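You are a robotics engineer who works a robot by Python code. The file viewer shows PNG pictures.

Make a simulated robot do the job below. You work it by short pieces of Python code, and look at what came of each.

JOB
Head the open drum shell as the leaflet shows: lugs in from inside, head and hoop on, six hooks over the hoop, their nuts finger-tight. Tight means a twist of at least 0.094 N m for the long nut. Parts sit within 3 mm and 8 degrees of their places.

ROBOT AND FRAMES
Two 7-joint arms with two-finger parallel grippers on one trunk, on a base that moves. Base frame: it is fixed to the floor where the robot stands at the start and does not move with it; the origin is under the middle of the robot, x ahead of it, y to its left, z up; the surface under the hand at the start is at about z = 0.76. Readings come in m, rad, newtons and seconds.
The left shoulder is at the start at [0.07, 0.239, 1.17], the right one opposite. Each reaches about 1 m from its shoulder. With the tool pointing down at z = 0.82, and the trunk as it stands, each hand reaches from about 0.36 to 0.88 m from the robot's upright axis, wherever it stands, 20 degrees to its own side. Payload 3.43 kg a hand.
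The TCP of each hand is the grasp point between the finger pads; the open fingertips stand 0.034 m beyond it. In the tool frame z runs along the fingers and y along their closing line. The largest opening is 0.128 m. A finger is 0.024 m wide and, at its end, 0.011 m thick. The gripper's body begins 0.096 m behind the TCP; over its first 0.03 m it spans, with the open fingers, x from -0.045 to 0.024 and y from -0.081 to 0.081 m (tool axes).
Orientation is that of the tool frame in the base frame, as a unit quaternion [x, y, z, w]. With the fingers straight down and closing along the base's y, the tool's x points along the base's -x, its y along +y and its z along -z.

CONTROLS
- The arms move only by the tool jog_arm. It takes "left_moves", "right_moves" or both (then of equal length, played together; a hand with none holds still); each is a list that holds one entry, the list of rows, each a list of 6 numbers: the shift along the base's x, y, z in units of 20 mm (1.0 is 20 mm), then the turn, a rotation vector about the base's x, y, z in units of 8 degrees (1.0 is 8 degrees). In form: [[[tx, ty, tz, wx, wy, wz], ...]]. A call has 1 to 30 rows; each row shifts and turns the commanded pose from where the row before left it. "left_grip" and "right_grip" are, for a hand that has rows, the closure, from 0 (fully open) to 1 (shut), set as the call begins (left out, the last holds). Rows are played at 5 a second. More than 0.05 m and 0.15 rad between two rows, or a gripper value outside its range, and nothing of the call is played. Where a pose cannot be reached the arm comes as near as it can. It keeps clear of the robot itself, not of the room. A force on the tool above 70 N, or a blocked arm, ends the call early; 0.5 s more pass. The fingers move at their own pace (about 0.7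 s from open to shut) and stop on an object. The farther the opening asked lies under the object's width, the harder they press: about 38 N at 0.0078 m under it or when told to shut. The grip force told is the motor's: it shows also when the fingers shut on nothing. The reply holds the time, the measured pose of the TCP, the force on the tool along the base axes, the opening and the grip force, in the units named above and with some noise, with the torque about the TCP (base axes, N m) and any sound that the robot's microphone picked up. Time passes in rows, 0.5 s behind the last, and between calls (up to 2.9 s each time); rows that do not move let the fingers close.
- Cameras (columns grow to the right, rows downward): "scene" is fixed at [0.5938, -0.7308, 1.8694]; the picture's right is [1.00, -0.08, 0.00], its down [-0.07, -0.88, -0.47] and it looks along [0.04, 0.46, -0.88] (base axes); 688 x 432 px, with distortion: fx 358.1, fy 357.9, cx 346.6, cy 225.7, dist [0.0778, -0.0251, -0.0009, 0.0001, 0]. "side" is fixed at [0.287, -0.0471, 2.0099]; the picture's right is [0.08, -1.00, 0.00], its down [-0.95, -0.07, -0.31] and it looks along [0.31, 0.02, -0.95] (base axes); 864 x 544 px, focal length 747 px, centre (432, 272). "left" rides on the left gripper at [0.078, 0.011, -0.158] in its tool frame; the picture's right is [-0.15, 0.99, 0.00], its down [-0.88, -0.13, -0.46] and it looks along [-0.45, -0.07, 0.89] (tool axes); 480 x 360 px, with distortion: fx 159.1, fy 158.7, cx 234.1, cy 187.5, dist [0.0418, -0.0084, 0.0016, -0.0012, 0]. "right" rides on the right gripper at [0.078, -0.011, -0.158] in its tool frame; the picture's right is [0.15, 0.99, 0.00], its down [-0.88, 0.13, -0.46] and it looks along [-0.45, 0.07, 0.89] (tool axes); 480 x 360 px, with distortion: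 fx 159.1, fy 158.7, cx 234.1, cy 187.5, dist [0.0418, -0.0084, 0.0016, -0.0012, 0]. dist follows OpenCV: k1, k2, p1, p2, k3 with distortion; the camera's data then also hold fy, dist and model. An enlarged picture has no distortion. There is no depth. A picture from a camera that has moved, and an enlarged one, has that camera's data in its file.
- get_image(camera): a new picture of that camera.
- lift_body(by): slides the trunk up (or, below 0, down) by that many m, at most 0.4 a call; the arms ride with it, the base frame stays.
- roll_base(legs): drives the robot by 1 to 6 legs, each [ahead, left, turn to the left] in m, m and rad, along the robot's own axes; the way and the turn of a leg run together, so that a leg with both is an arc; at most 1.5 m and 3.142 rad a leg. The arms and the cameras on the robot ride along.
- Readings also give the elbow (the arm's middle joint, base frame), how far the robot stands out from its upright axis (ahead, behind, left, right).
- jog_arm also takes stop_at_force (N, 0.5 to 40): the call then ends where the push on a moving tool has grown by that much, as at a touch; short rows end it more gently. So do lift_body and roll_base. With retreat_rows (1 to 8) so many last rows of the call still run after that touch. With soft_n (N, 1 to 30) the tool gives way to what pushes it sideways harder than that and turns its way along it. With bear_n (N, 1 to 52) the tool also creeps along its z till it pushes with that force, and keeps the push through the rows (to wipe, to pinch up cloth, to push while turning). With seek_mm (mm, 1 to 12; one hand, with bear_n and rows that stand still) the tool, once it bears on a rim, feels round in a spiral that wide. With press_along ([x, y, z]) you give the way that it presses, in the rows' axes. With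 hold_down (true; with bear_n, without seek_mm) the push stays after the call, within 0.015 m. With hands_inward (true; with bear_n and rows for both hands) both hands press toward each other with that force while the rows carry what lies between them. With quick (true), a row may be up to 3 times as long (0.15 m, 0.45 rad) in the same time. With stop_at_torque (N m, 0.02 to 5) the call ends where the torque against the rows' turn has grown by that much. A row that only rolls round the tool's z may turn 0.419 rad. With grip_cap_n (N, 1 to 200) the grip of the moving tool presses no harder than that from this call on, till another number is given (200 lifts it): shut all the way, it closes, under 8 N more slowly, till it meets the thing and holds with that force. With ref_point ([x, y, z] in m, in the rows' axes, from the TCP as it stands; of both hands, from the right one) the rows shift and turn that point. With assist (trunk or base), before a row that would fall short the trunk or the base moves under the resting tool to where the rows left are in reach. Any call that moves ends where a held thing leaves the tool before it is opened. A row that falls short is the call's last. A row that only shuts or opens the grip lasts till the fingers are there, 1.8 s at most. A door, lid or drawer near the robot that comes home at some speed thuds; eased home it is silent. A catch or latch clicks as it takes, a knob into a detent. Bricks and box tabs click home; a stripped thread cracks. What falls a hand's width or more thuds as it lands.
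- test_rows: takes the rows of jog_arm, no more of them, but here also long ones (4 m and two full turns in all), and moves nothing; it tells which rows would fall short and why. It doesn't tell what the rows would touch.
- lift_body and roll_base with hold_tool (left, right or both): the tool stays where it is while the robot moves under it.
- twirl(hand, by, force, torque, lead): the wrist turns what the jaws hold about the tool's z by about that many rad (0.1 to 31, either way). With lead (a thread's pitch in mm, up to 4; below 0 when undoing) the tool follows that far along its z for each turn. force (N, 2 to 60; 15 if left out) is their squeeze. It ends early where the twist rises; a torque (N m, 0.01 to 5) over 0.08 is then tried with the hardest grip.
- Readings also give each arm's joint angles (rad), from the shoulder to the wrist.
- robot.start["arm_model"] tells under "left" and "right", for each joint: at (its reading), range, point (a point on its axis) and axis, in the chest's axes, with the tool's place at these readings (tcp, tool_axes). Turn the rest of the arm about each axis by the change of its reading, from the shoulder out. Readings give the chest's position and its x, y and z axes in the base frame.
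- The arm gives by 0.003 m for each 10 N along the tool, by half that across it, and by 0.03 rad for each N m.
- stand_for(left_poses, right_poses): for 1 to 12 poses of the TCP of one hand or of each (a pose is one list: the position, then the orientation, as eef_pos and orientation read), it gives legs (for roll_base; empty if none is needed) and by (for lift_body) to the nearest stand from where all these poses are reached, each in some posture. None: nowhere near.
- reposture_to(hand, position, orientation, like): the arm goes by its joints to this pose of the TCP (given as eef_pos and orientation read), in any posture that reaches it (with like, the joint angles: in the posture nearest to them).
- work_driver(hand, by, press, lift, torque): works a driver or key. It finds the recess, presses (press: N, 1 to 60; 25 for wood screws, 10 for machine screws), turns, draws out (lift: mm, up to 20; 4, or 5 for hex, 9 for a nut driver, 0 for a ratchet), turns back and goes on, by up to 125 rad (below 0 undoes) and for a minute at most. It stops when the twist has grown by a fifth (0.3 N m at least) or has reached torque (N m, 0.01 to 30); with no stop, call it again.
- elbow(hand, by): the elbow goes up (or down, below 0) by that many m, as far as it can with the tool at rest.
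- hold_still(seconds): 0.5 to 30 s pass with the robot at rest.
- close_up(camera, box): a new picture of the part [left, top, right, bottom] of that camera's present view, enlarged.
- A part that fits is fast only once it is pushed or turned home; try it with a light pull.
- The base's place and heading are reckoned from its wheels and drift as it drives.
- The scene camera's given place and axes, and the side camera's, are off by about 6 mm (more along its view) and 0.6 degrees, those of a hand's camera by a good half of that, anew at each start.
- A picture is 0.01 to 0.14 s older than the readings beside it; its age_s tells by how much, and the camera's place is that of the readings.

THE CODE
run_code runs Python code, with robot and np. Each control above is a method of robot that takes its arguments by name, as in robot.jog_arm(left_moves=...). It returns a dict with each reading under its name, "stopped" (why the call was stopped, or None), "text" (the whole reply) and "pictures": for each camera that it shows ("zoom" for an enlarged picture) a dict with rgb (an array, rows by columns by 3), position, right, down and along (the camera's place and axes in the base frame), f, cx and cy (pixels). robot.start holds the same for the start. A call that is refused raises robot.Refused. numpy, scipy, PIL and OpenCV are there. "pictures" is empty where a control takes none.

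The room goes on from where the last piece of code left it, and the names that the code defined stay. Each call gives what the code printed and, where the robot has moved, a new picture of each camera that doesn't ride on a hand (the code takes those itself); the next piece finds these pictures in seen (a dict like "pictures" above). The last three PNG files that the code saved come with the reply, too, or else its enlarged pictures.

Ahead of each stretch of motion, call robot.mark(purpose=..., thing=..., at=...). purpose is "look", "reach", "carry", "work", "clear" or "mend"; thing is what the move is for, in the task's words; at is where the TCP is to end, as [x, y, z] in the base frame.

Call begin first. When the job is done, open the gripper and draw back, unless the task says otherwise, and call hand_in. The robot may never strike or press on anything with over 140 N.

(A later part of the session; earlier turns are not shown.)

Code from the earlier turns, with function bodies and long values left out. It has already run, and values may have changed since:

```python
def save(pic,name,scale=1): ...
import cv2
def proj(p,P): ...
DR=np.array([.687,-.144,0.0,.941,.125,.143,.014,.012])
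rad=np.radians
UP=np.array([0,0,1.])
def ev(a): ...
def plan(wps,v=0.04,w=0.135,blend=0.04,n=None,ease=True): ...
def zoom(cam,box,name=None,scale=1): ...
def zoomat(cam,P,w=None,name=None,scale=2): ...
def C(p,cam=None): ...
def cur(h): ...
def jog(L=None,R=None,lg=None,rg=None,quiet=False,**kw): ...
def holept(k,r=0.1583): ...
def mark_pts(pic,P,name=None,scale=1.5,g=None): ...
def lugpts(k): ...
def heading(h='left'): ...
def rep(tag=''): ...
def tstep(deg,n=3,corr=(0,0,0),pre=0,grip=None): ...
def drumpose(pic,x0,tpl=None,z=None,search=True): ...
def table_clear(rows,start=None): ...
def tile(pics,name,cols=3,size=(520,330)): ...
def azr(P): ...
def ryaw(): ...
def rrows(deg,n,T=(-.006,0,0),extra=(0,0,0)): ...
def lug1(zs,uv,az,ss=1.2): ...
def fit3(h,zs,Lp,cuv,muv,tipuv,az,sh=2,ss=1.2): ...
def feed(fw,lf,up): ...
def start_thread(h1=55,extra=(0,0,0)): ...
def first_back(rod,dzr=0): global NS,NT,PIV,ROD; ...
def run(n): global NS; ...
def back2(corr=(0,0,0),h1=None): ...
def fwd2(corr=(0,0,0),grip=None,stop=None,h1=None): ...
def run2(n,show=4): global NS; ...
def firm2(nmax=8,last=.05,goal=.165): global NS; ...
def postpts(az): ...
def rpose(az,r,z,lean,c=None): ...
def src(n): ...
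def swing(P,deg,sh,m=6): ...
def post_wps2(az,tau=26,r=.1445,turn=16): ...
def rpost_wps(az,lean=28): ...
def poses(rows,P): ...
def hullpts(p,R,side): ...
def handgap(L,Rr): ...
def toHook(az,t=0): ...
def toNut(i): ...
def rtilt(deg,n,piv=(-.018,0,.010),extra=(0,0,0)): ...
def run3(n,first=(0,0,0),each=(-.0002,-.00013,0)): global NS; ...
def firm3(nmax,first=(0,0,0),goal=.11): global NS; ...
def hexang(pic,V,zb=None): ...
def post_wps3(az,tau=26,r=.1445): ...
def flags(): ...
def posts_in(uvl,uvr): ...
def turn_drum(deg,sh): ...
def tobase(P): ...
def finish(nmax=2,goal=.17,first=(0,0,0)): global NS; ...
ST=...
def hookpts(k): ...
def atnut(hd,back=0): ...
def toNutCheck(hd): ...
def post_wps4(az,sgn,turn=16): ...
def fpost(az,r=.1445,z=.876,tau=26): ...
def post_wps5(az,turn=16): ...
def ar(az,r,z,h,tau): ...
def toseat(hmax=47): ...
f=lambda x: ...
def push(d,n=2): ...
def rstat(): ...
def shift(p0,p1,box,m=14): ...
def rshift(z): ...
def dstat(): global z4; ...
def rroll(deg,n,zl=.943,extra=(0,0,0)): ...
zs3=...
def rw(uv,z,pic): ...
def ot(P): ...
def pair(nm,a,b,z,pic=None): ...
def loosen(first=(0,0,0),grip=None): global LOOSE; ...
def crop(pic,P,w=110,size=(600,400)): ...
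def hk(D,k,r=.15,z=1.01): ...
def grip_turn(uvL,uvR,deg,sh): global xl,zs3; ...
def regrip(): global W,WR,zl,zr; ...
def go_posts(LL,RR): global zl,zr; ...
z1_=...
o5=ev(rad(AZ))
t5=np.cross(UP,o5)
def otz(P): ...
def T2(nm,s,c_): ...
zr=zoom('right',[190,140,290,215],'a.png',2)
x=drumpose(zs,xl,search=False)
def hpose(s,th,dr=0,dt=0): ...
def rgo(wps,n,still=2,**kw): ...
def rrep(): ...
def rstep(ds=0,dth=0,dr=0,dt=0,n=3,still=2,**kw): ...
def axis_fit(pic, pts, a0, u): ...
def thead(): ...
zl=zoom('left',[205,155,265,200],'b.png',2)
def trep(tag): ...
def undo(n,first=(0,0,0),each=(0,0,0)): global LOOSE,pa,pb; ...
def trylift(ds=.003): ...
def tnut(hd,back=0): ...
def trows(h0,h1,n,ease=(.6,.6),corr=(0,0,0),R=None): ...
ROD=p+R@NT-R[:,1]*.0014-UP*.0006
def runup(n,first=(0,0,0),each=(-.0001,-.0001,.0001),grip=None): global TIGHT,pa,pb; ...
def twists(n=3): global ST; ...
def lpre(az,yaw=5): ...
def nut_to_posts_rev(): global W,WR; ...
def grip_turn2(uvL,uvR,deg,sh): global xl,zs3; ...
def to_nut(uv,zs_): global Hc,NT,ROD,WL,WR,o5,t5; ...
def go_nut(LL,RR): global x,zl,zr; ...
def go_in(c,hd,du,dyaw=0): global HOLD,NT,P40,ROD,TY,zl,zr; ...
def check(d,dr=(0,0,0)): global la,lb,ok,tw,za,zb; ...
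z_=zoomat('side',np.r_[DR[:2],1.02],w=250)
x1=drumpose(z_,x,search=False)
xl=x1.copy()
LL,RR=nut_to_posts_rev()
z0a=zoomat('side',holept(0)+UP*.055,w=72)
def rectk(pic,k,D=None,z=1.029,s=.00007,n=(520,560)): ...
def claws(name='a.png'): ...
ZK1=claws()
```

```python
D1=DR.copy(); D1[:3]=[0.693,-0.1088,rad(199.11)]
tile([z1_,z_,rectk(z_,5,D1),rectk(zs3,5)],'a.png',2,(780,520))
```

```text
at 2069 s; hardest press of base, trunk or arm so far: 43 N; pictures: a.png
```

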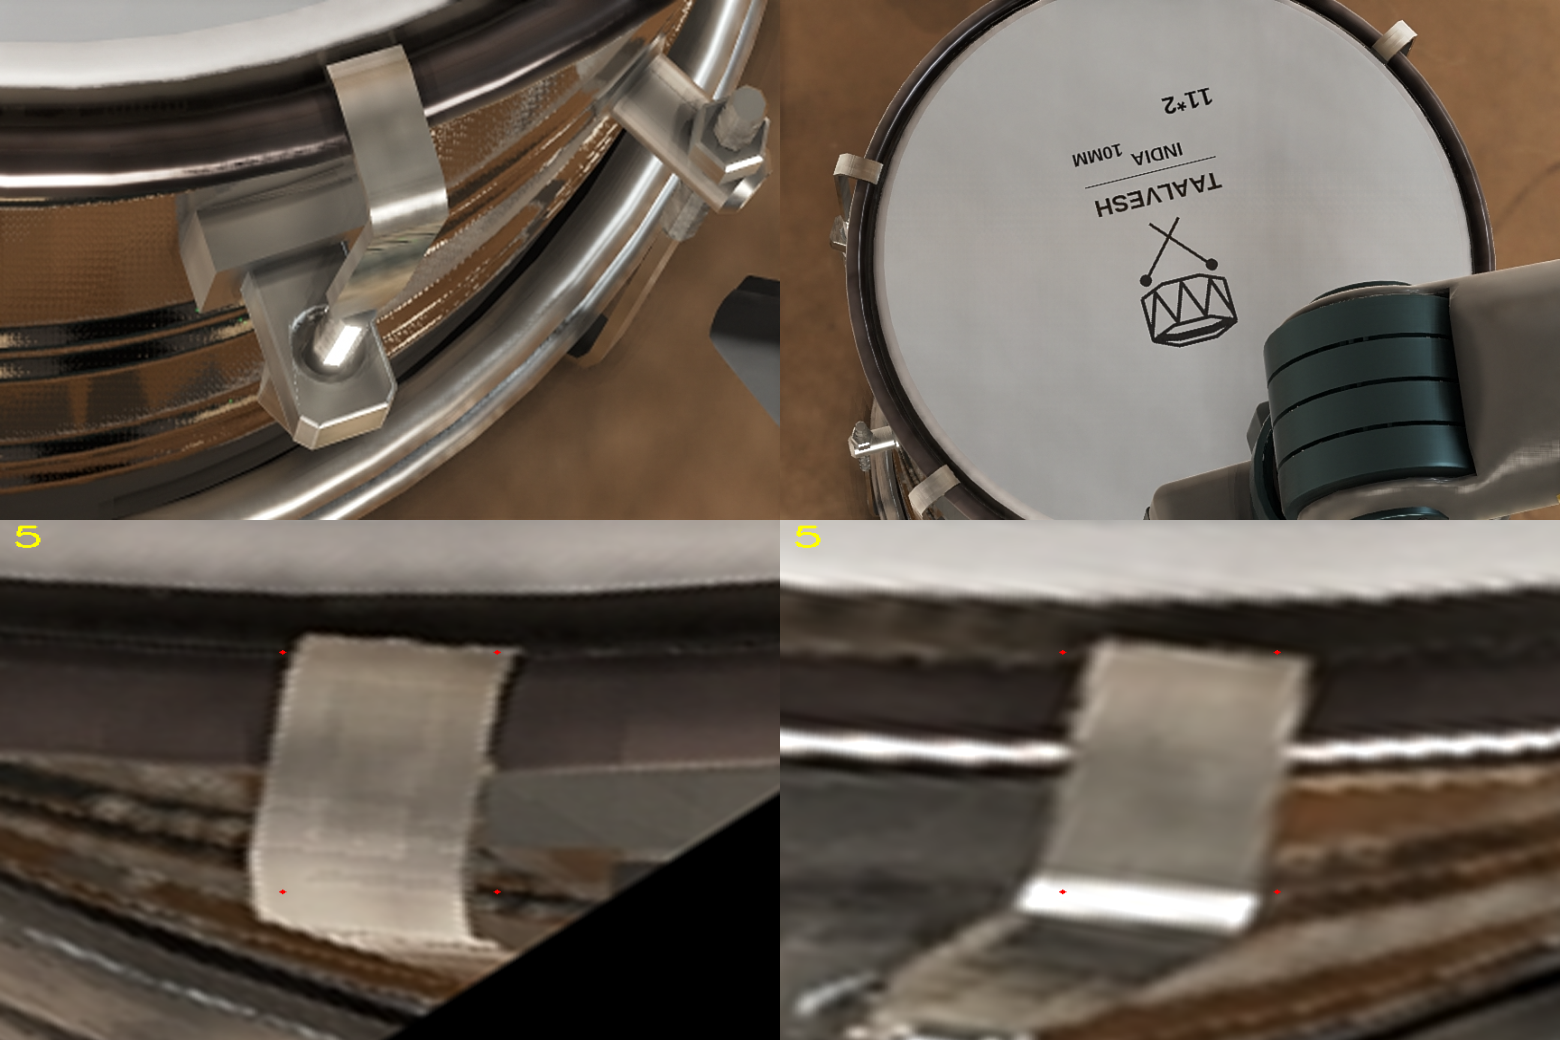

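```python
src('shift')
ST=robot.hold_still(seconds=20)
ZK2=claws('b.png'); print(ST['clock'])
def cmpk(Za,Zb,Da=None,Db=None):
    for k in range(6):
        A=cv2.cvtColor(rectk(Za[k],k,Da),cv2.COLOR_RGB2GRAY).astype(np.float32); B=cv2.cvtColor(rectk(Zb[k],k,Db),cv2.COLOR_RGB2GRAY).astype(np.float32)
        o=[]
        for (x0,y0,x1,y1) in((160,90,380,200),(160,300,380,430)):
            T=A[y0:y1,x0:x1]; m=cv2.matchTemplate(B[y0-30:y1+30,x0-30:x1+30],T,cv2.TM_CCOEFF_NORMED); _,cc,_,l=cv2.minMaxLoc(m)
            o.append((round((l[0]-30)*.07,2),round((l[1]-30)*.07,2),round(cc,2)))
        print(k,'tip (t,r)',o[0],'bend',o[1])
cmpk(ZK1,ZK2)
```

```text
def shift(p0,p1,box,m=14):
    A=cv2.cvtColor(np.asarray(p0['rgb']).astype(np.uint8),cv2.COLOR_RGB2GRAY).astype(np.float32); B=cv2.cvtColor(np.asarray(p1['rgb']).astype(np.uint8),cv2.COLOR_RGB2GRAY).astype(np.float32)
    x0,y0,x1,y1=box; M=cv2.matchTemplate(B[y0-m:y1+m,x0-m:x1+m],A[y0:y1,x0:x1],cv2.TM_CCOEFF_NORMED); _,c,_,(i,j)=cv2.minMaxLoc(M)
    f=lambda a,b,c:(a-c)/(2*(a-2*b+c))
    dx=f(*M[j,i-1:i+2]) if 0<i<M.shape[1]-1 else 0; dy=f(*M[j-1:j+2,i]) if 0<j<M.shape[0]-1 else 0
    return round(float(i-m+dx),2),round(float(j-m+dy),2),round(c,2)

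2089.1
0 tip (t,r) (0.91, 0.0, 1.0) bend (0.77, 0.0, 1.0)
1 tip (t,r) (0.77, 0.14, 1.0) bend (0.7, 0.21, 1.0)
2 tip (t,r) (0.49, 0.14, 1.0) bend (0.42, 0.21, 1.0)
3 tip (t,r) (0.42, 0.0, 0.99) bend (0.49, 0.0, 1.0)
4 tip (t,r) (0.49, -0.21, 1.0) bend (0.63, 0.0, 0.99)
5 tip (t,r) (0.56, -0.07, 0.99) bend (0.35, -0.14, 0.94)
at 2089 s; hardest press of base, trunk or arm so far: 43 N; pictures: scene, side, b.png
```

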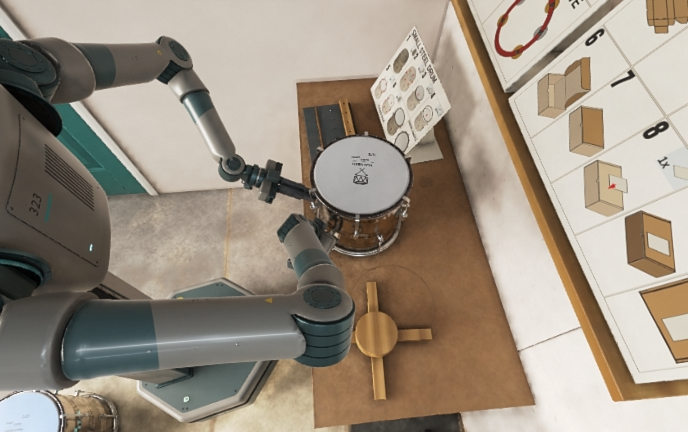

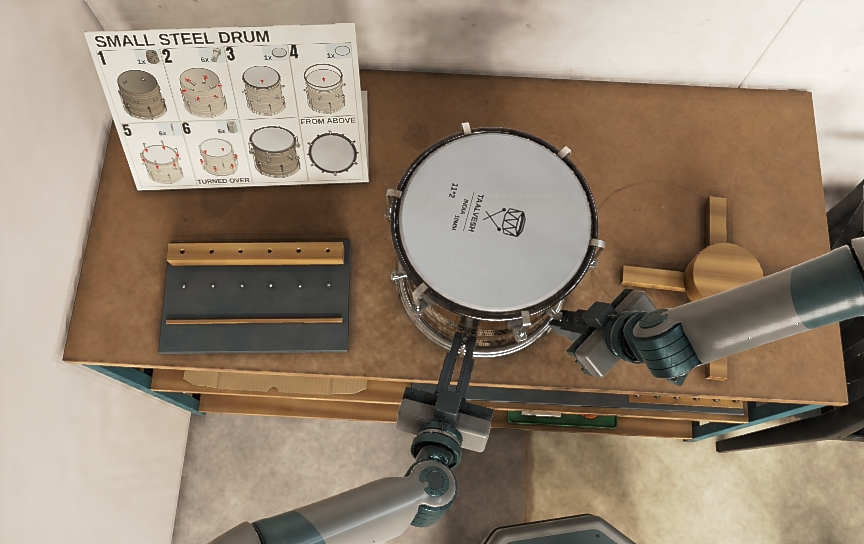

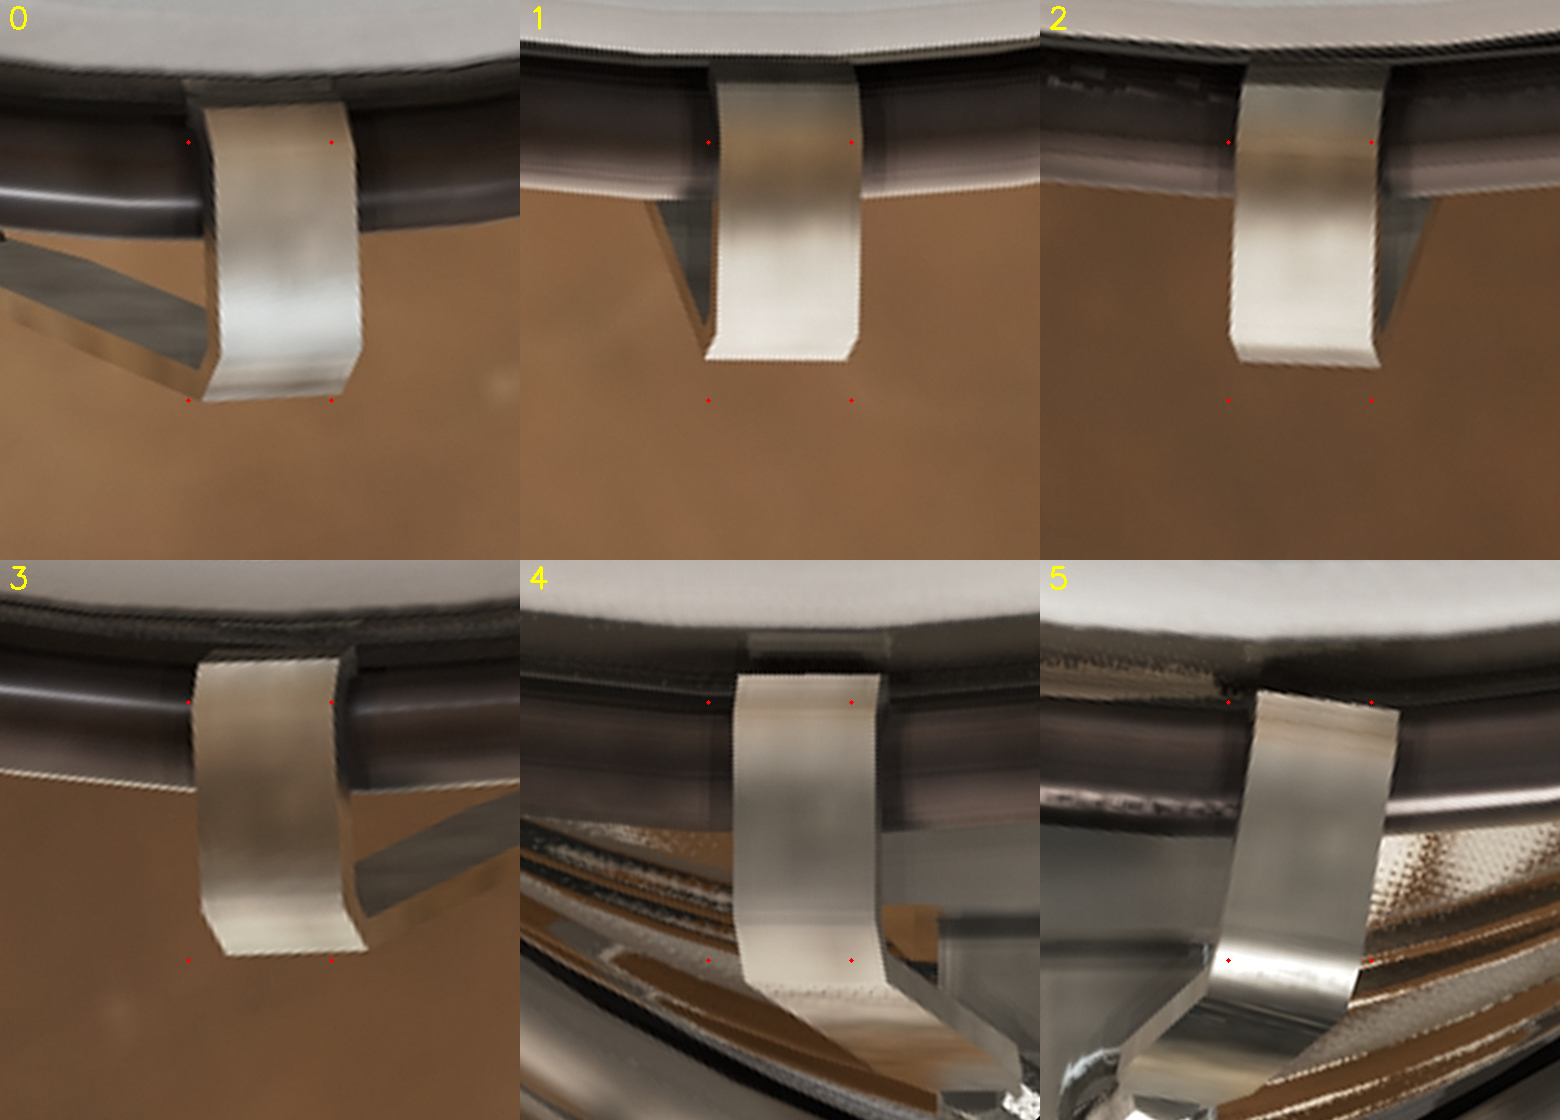

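```python
z_=zoomat('side',np.r_[DR[:2],1.02],w=250); x1=drumpose(z_,xl,search=False); DR[:3]+=x1-xl; xl=x1.copy(); AZ=(np.degrees(DR[2])+300)%360; print(DR[:2],AZ)
zs=zoomat('side',holept(5)+UP*.055,w=72); mark_pts(zs,np.r_[lugpts(5),hookpts(5)],'c.png',1.2)
LL,RR=to_nut((463,412),zs)
go_nut(LL,RR)
```

```text
drum [ 0.6974 -0.1062] deg -461.51 corr 0.99
[ 0.6906 -0.109 ] 199.3890460185139
hole [ 0.5457 -0.1625  0.9457] [154.4   2.3 945.7]
every row is in reach 17 15 13 [0.093 0.093 0.097 0.102 0.107 0.108 0.105 0.103 0.088 0.078 0.074 0.076 0.082 0.077 0.071 0.069 0.069] 0.118
[0.151, 0.159, 0.168, 0.176, 0.179, 0.185, 0.191, 0.192, 0.192, 0.191, 0.189, 0.187, 0.184, 0.169, 0.161]
[(0.167, 0.877, 229.0), (0.176, 0.887, 228.0), (0.185, 0.897, 228.0), (0.187, 0.905, 226.0), (0.191, 0.921, 224.0), (0.197, 0.943, 221.0), (0.199, 0.959, 217.0), (0.198, 0.971, 213.0), (0.197, 0.984, 209.0), (0.198, 0.997, 205.0), (0.192, 1.006, 201.0), (0.173, 1.005, 200.0), (0.165, 1.004, 200.0)]
   [ 0.72  0.93 -1.73  2.08  2.51  0.95 -1.39] 0.0001 [0.139 0.223 1.169]
   [ 0.55  0.83 -1.7   2.03  2.19  1.15 -1.27] 0.0 [0.123 0.19  1.116]
   [ 0.39  0.49 -1.64  1.61  1.63  1.52 -1.09] 0.0001 [0.14  0.067 1.02 ]
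   [ 0.42  0.47 -1.63  1.57  1.66  1.49 -1.07] 0.0001 [0.155 0.064 1.023]
   [ 0.45  0.46 -1.62  1.54  1.68  1.47 -1.05] 0.0 [0.165 0.061 1.025]
   [ 0.38  0.3  -1.51  1.44  1.74  1.65 -1.21] 0.0 [ 0.167 -0.003  0.998]
   [ 0.36  0.08 -1.36  1.21  1.77  1.88 -1.3 ] 0.0 [ 0.189 -0.097  0.986]
(None, [])
left [0.     0.0003 0.0005] [-0.2 -0.2 -0.1] [-0.6, 0.7, -0.5] [0.426, 0.468, -1.637, 1.569, 1.656, 1.501, -1.066]
right [0.0017 0.0013 0.0007] [ 0.  -0.1  0.2] [0.5, -0.2, 0.0] [1.618, 0.021, -1.937, 1.557, -1.518, 1.206, -1.74]
drum [ 0.6974 -0.1061] deg -461.51 corr 0.99
[-0.  0.  0.] 19.601500441687318
at 2095 s; hardest press of base, trunk or arm so far: 43 N; pictures: scene, side, c.png, a.png, b.png
```

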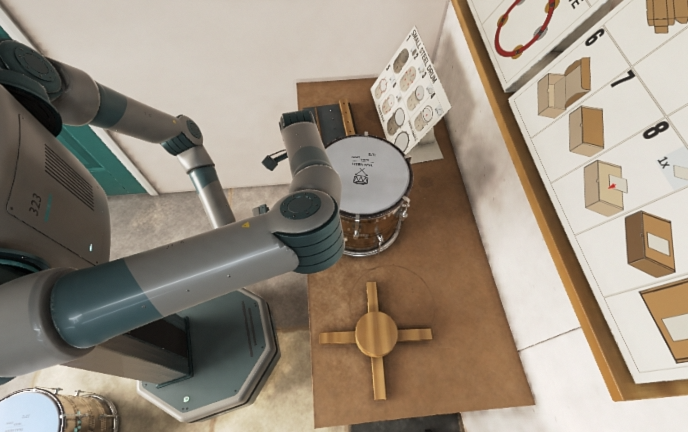

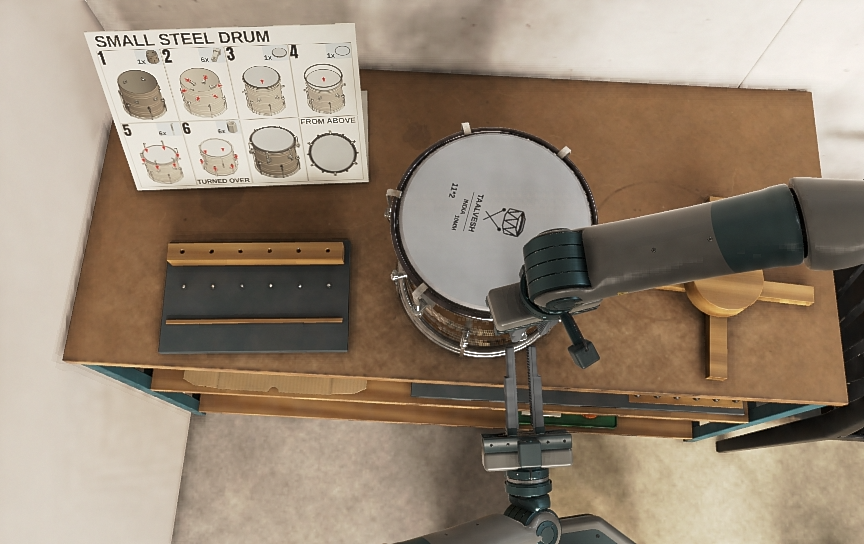

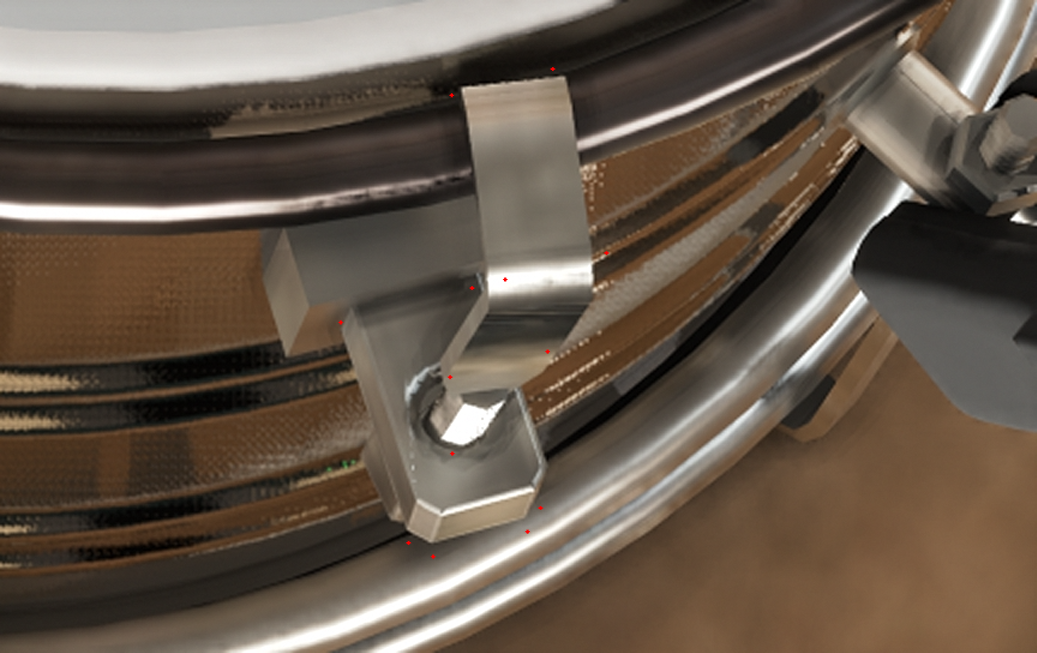

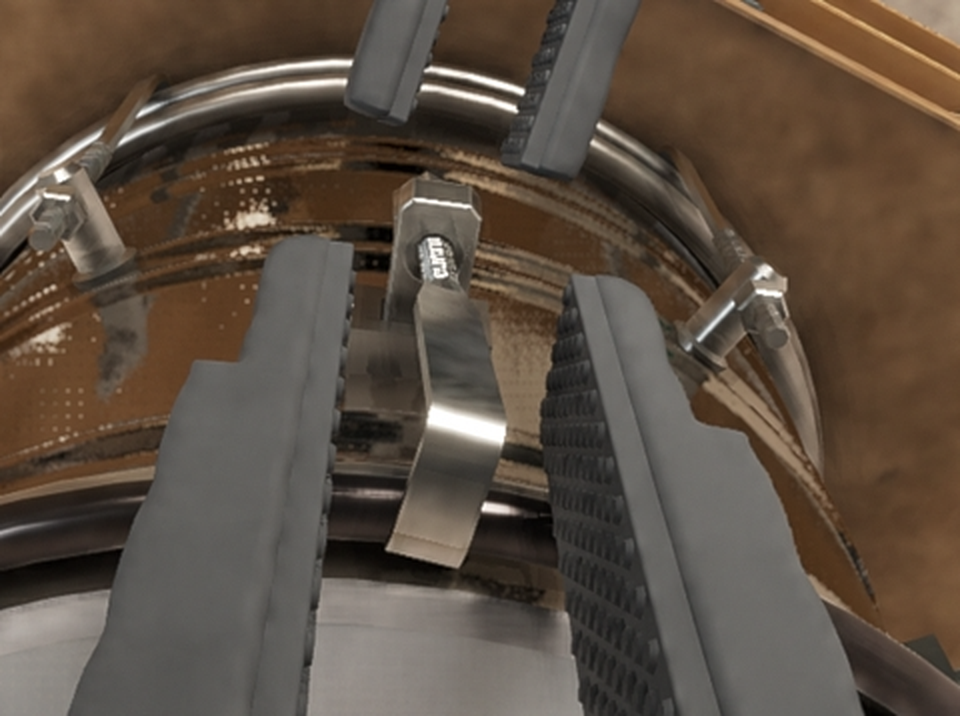

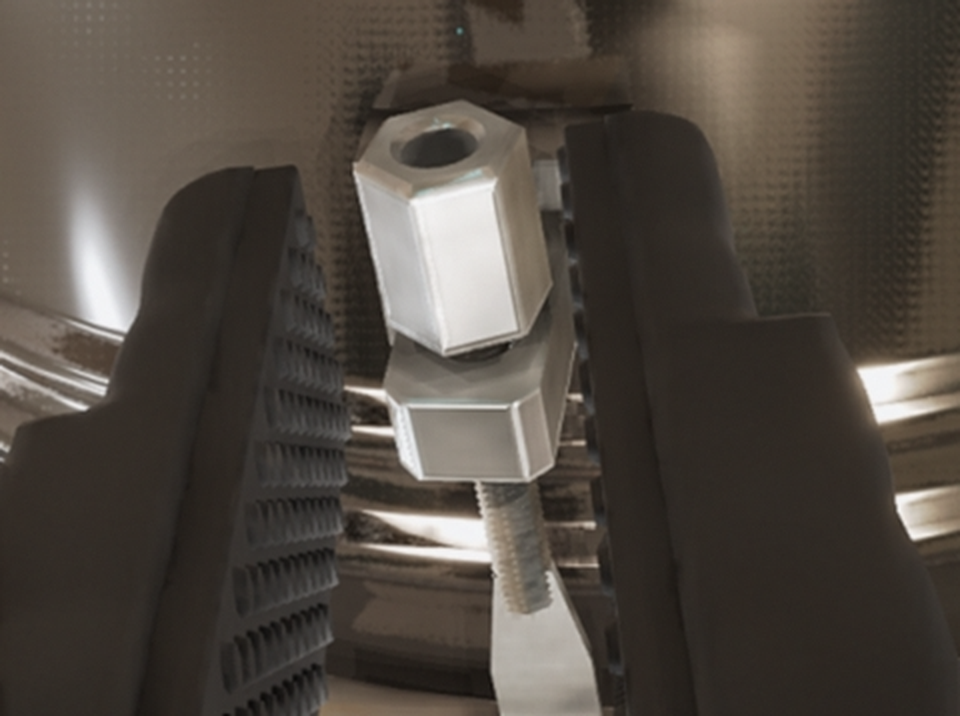

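```python
ang,c=hexang(zl,[(355,164),(389,117),(461,100),(524,128),(498,179),(414,197)],zb=0.918)
p,R=cur('left'); print(c.round(4),(c-ROD).round(4),heading(),otz(c))
pr,Rr=cur('right'); print('tcp',otz(pr),ryaw(),AZ)
A=pair('claw tip',(386,549),(458,568),1.028,zr); B=pair('bend',(428,416),(505,433),1.026,zr); d=B-A; print('claw axis yaw',np.degrees(np.arctan2(d@t5,d@o5)))
print('hole',otz(rw((432,255),.9457,zr)),'rod',otz(rw((437,255),.9457,zr)))
pair('lug tip',(413,198),(470,203),.9457,zr)
print('posts',otz(rw((45,235),.893,zr)),otz(rw((775,335),.893,zr)))
```

```text
centre in tool [0.0083 0.0007 0.0437] radius 0.0071 vertex headings [np.float64(-30.8), np.float64(29.2), np.float64(89.2)]
[ 0.5433 -0.1613  0.918 ] [ 0.0012  0.0012 -0.0025] 7.994454121099912 [156.2   0.4 918. ]
tcp [ 162.8    0.5 1038.2] 19.601500441687318 199.3890460185139
claw tip mid r,t [141.7  -0. ] len 9.7 yaw -8.8
bend mid r,t [160.5  -2.9] len 9.9 yaw -5.4
claw axis yaw -8.505944420499924
hole [153.6  -0.3 945.7] rod [153.7  -1.2 945.7]
lug tip mid r,t [163.5  -0.5] len 9.8 yaw 3.2
posts [127.6  76.8 893. ] [127.8 -79.5 893. ]
at 2095 s; hardest press of base, trunk or arm so far: 43 N; pictures: none, as the robot has not moved
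```

```python
TY=-t5.copy(); P40=cur('right')[0].copy(); HOLD=cur('right')
robot.mark(purpose='mend',thing='hook 5',at=(P40-o5*.0008).tolist())
jog(R=np.r_[rrows(1.5,2,T=(-.02,0,0),extra=-o5*.0008),np.zeros((3,6))],rg=1,quiet=True); rstat(); print(ryaw(),flags())
zr=zoom('right',[190,140,290,215],'a.png',2); zl=zoom('left',[205,155,265,200],'b.png',2)
z_=zoomat('side',np.r_[DR[:2],1.02],w=250); x1=drumpose(z_,x,search=False)
```

```text
R along 0.22 [0.2 0.3 0.3] Fy 0.1 [-2.85 -0.87  2.44] [0.02, 0.0, -0.26] w 0.0099
20.524404849882558 (None, [])
drum [ 0.6974 -0.1066] deg -461.33 corr 0.99
at 2096 s; hardest press of base, trunk or arm so far: 43 N; pictures: scene, side, a.png, b.png
```

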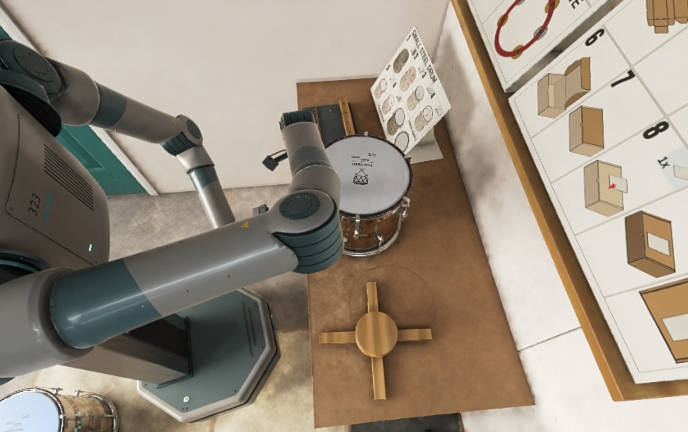

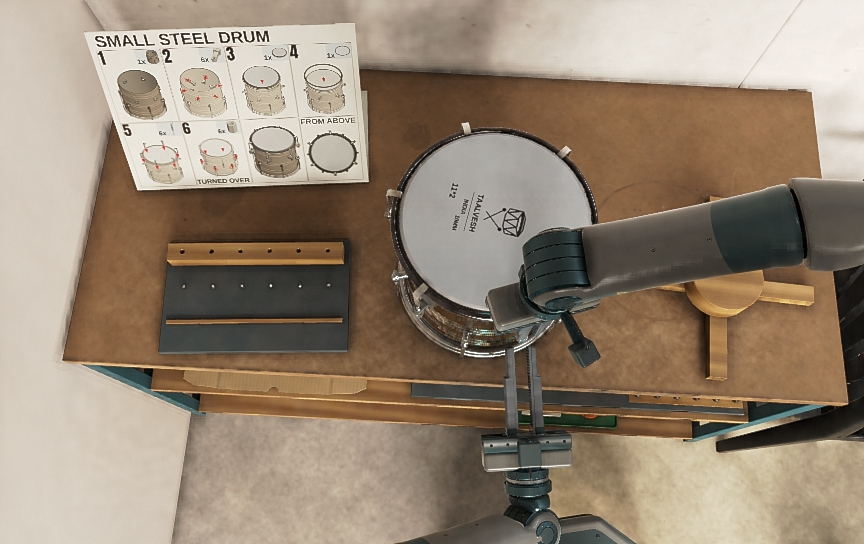

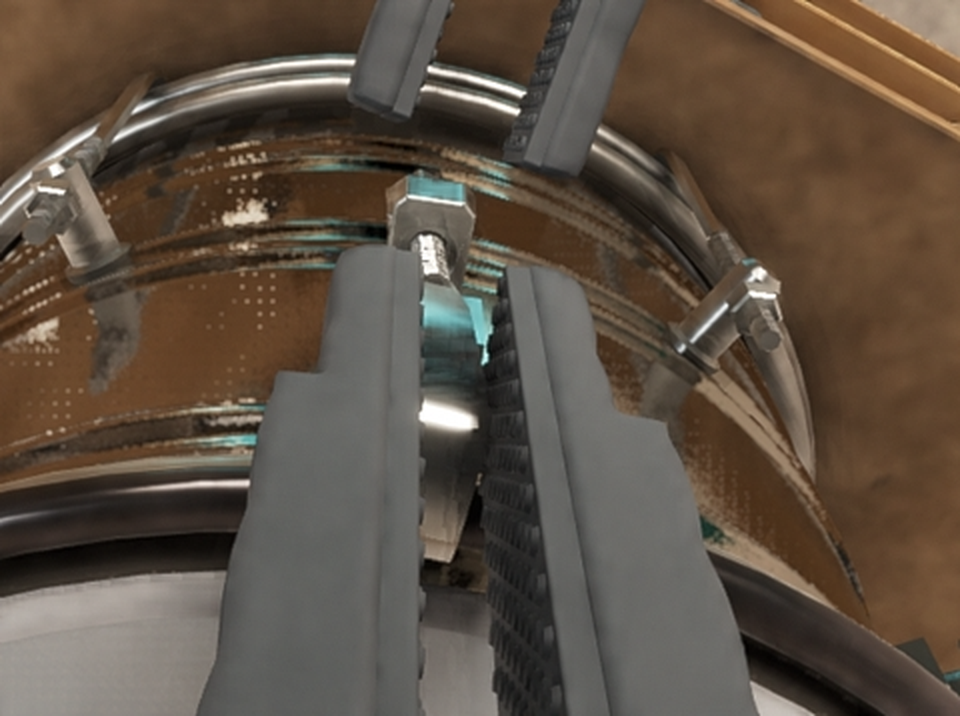

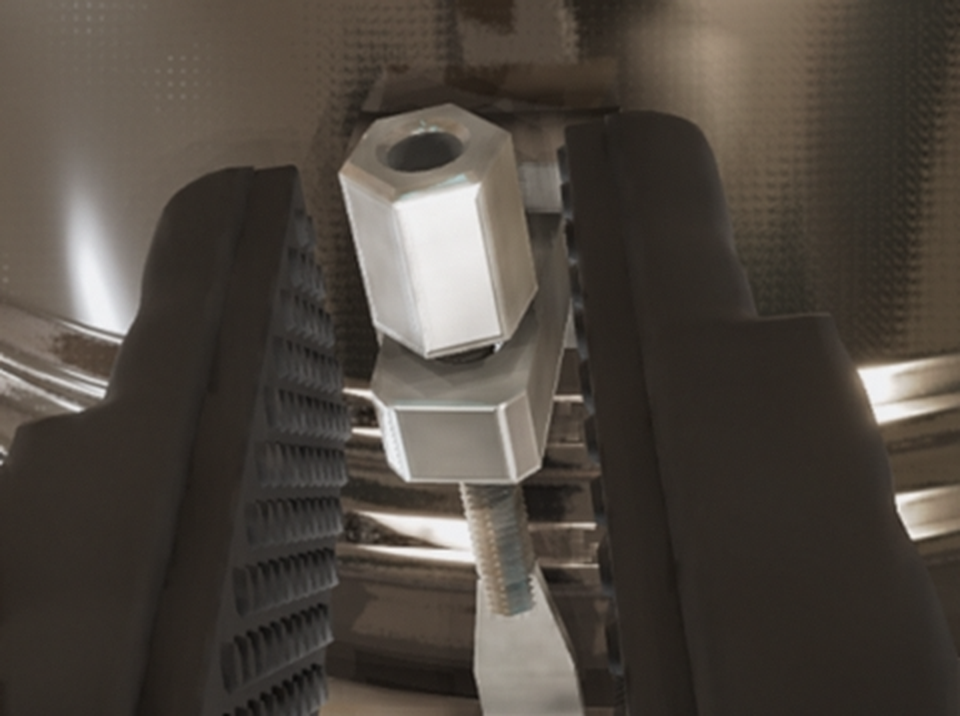

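```python
ang,c=hexang(zl,[(340,172),(376,120),(448,103),(510,131),(482,184),(396,201)],zb=0.918)
print(otz(c))
hd=ang%60
NT=np.array([0,0,.027]); ROD=np.r_[(c-cur('left')[1][:,1]*.0008)[:2],.9205]; h=heading()
W_=[atnut(h+(hd-h)*.25,.0135),atnut(h+(hd-h)*.7,.006),atnut(hd,.0003)]
rowsL=plan([cur('left')]+W_,v=.008,w=.10,blend=.004); n=len(rowsL)
tl=robot.test_rows(left_moves=[rowsL.tolist()])['text'][:300]; print(tl,n,handgap(rowsL,np.zeros_like(rowsL)).min(),table_clear(rowsL).min())
assert 'short' not in tl
robot.mark(purpose='mend',thing='nut of hook 5',at=W_[-1][0].tolist())
jog(rowsL,quiet=True); rep('in'); rstat()
zr=zoom('right',[190,140,290,215],'a.png',2); zl=zoom('left',[205,160,265,205],'b.png',2)
```

```text
centre in tool [ 0.0082 -0.0005  0.0434] radius 0.0071 vertex headings [np.float64(-30.9), np.float64(29.1), np.float64(89.1)]
[157.1   1.7 918. ]
every row is in reach 5 0.07 0.084
in hd 29.2 nut [ 0.4 -1.6  0.4] FL [ 0.6 -0.1  0.4] Tz 0.010 w 0.0198 | R [0.5 0.2 0.2] [-3.1, 0.4, 2.0] -0.25  []
   R along 0.02 [0.5 0.2 0.2] Fy 1.4 [-3.1  0.4  2. ] [-0.02, 0.03, -0.25] w 0.0098
at 2097 s; hardest press of base, trunk or arm so far: 43 N; pictures: scene, side, a.png, b.png
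```

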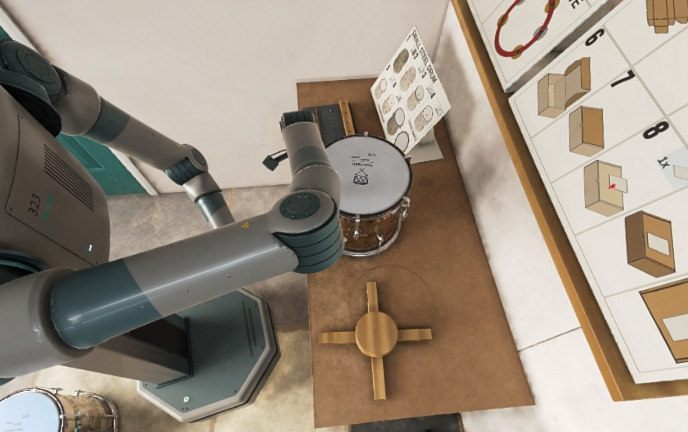

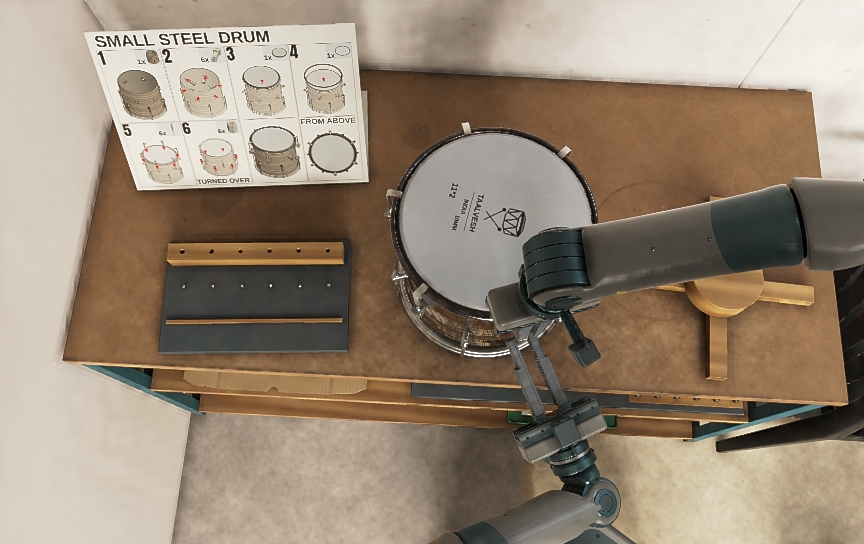

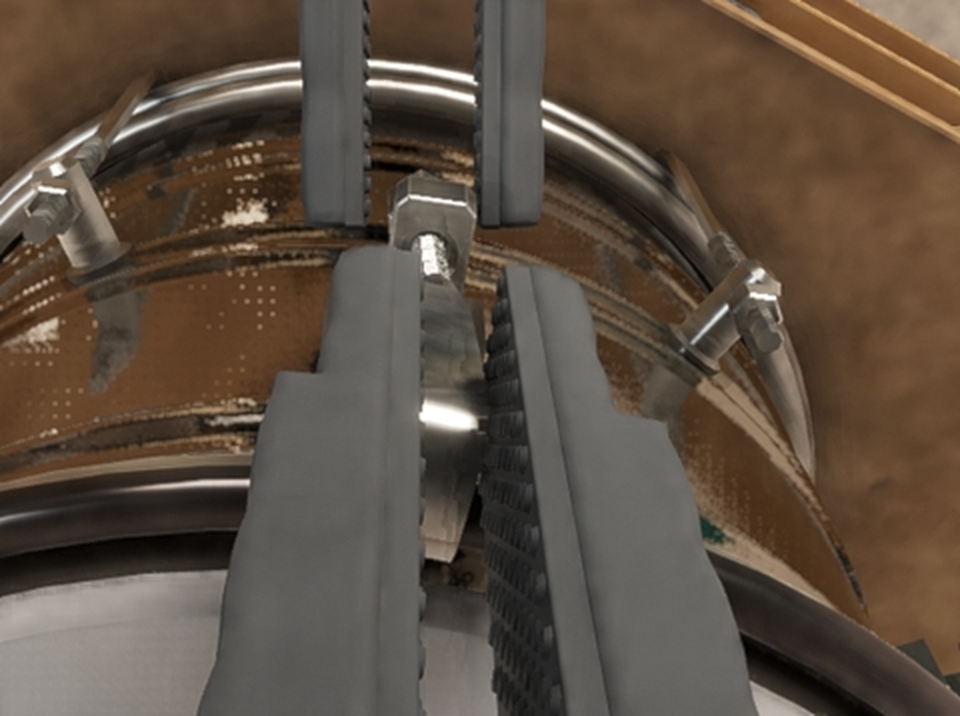

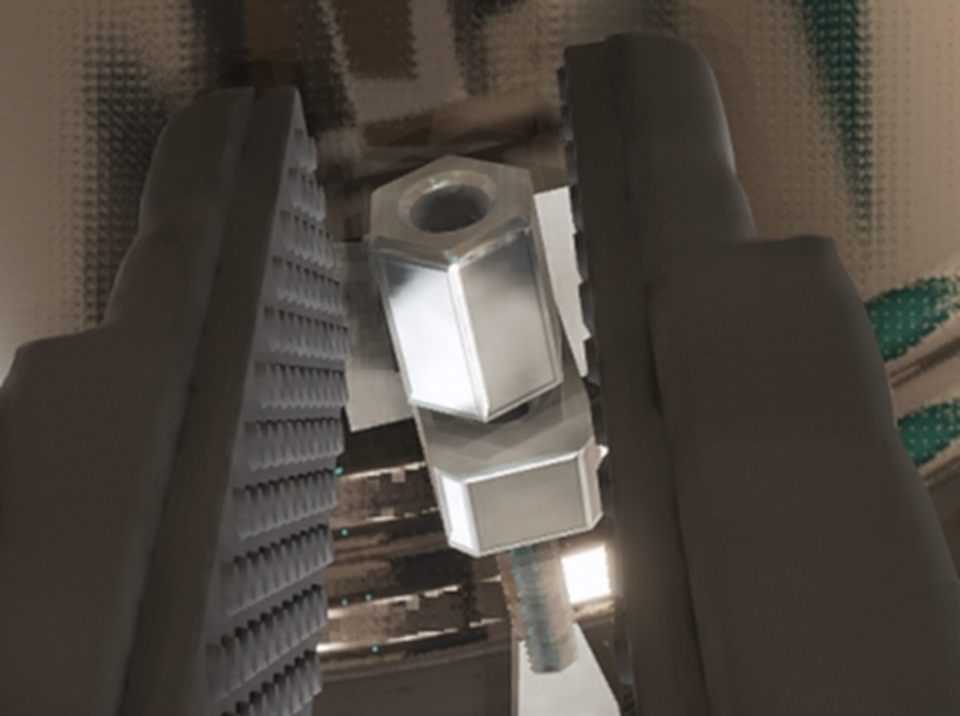

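```python
robot.mark(purpose='mend',thing='nut of hook 5',at=atnut(heading()+12)[0].tolist())
tw=tstep(12,n=3,pre=3,grip=1); rstat(); print(ryaw())
zr=zoom('right',[190,140,290,215],'a.png',2); zl=zoom('left',[205,160,265,205],'b.png',2)
```

```text
hd 40.2 twist L 0.086 R -0.050 F [ 0.7 -1.1 -0.3] None w 0.0124 37.7 stopped in row 7 (left hand): the torque grew by the amount asked; the commanded pose is now the measured one []
   R along -0.06 [-0.1 -0.1 -1. ] Fy -1.0 [-0.6 -1.3 -1. ] [-0.1, -0.01, -0.05] w 0.0091
20.882809485928984
at 2099 s; hardest press of base, trunk or arm so far: 43 N; pictures: scene, side, a.png, b.png
```

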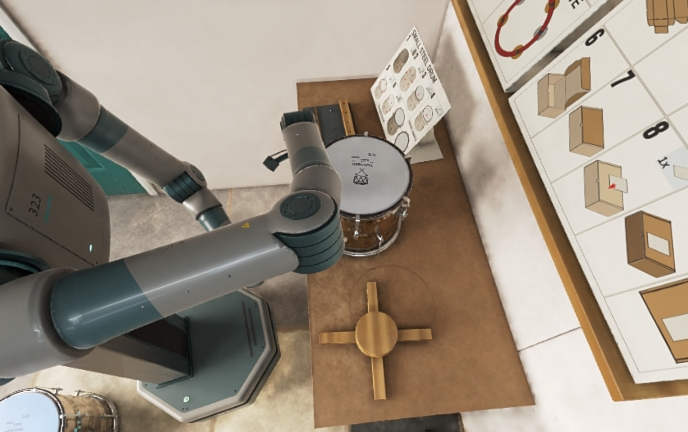

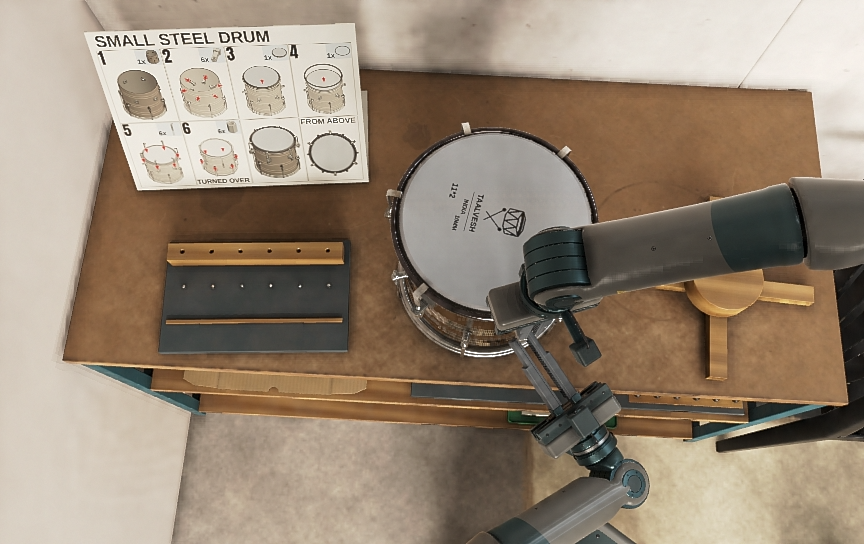

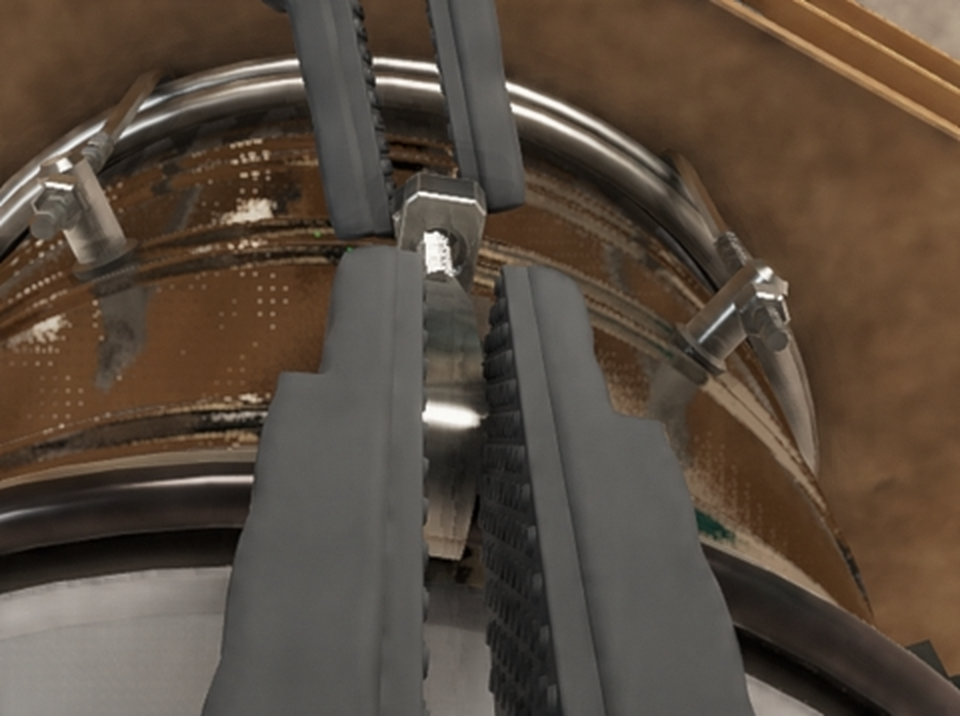

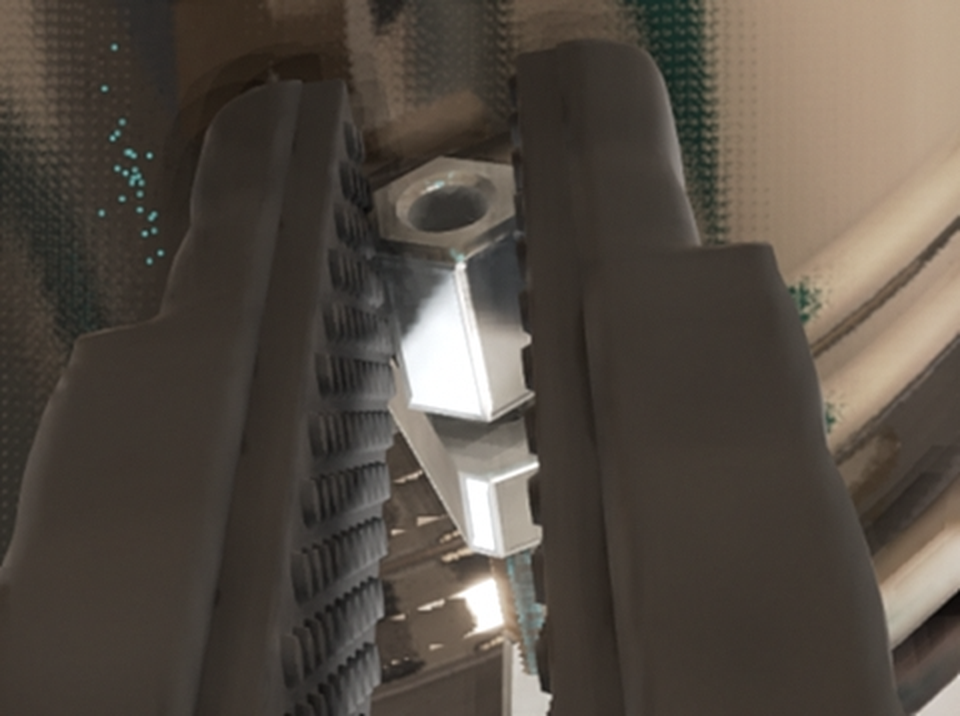

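```python
tw=tstep(6,n=2,grip=1); rstat(); print(ryaw())
zr=zoom('right',[190,140,290,215],'a.png',2); zl=zoom('left',[205,160,265,205],'b.png',2)
```

```text
hd 45.9 twist L 0.351 R -0.010 F [-1.32 -1.84  0.56] [-0.09, -1.61, 0.13] w 0.0125 38.1  []
   R along -0.32 [ 0.1 -0.3 -1. ] Fy -1.5 [-0.09 -1.61  0.13] [-0.12, -0.1, -0.01] w 0.009
20.995692662500414
at 2101 s; hardest press of base, trunk or arm so far: 43 N; pictures: scene, side, a.png, b.png
```

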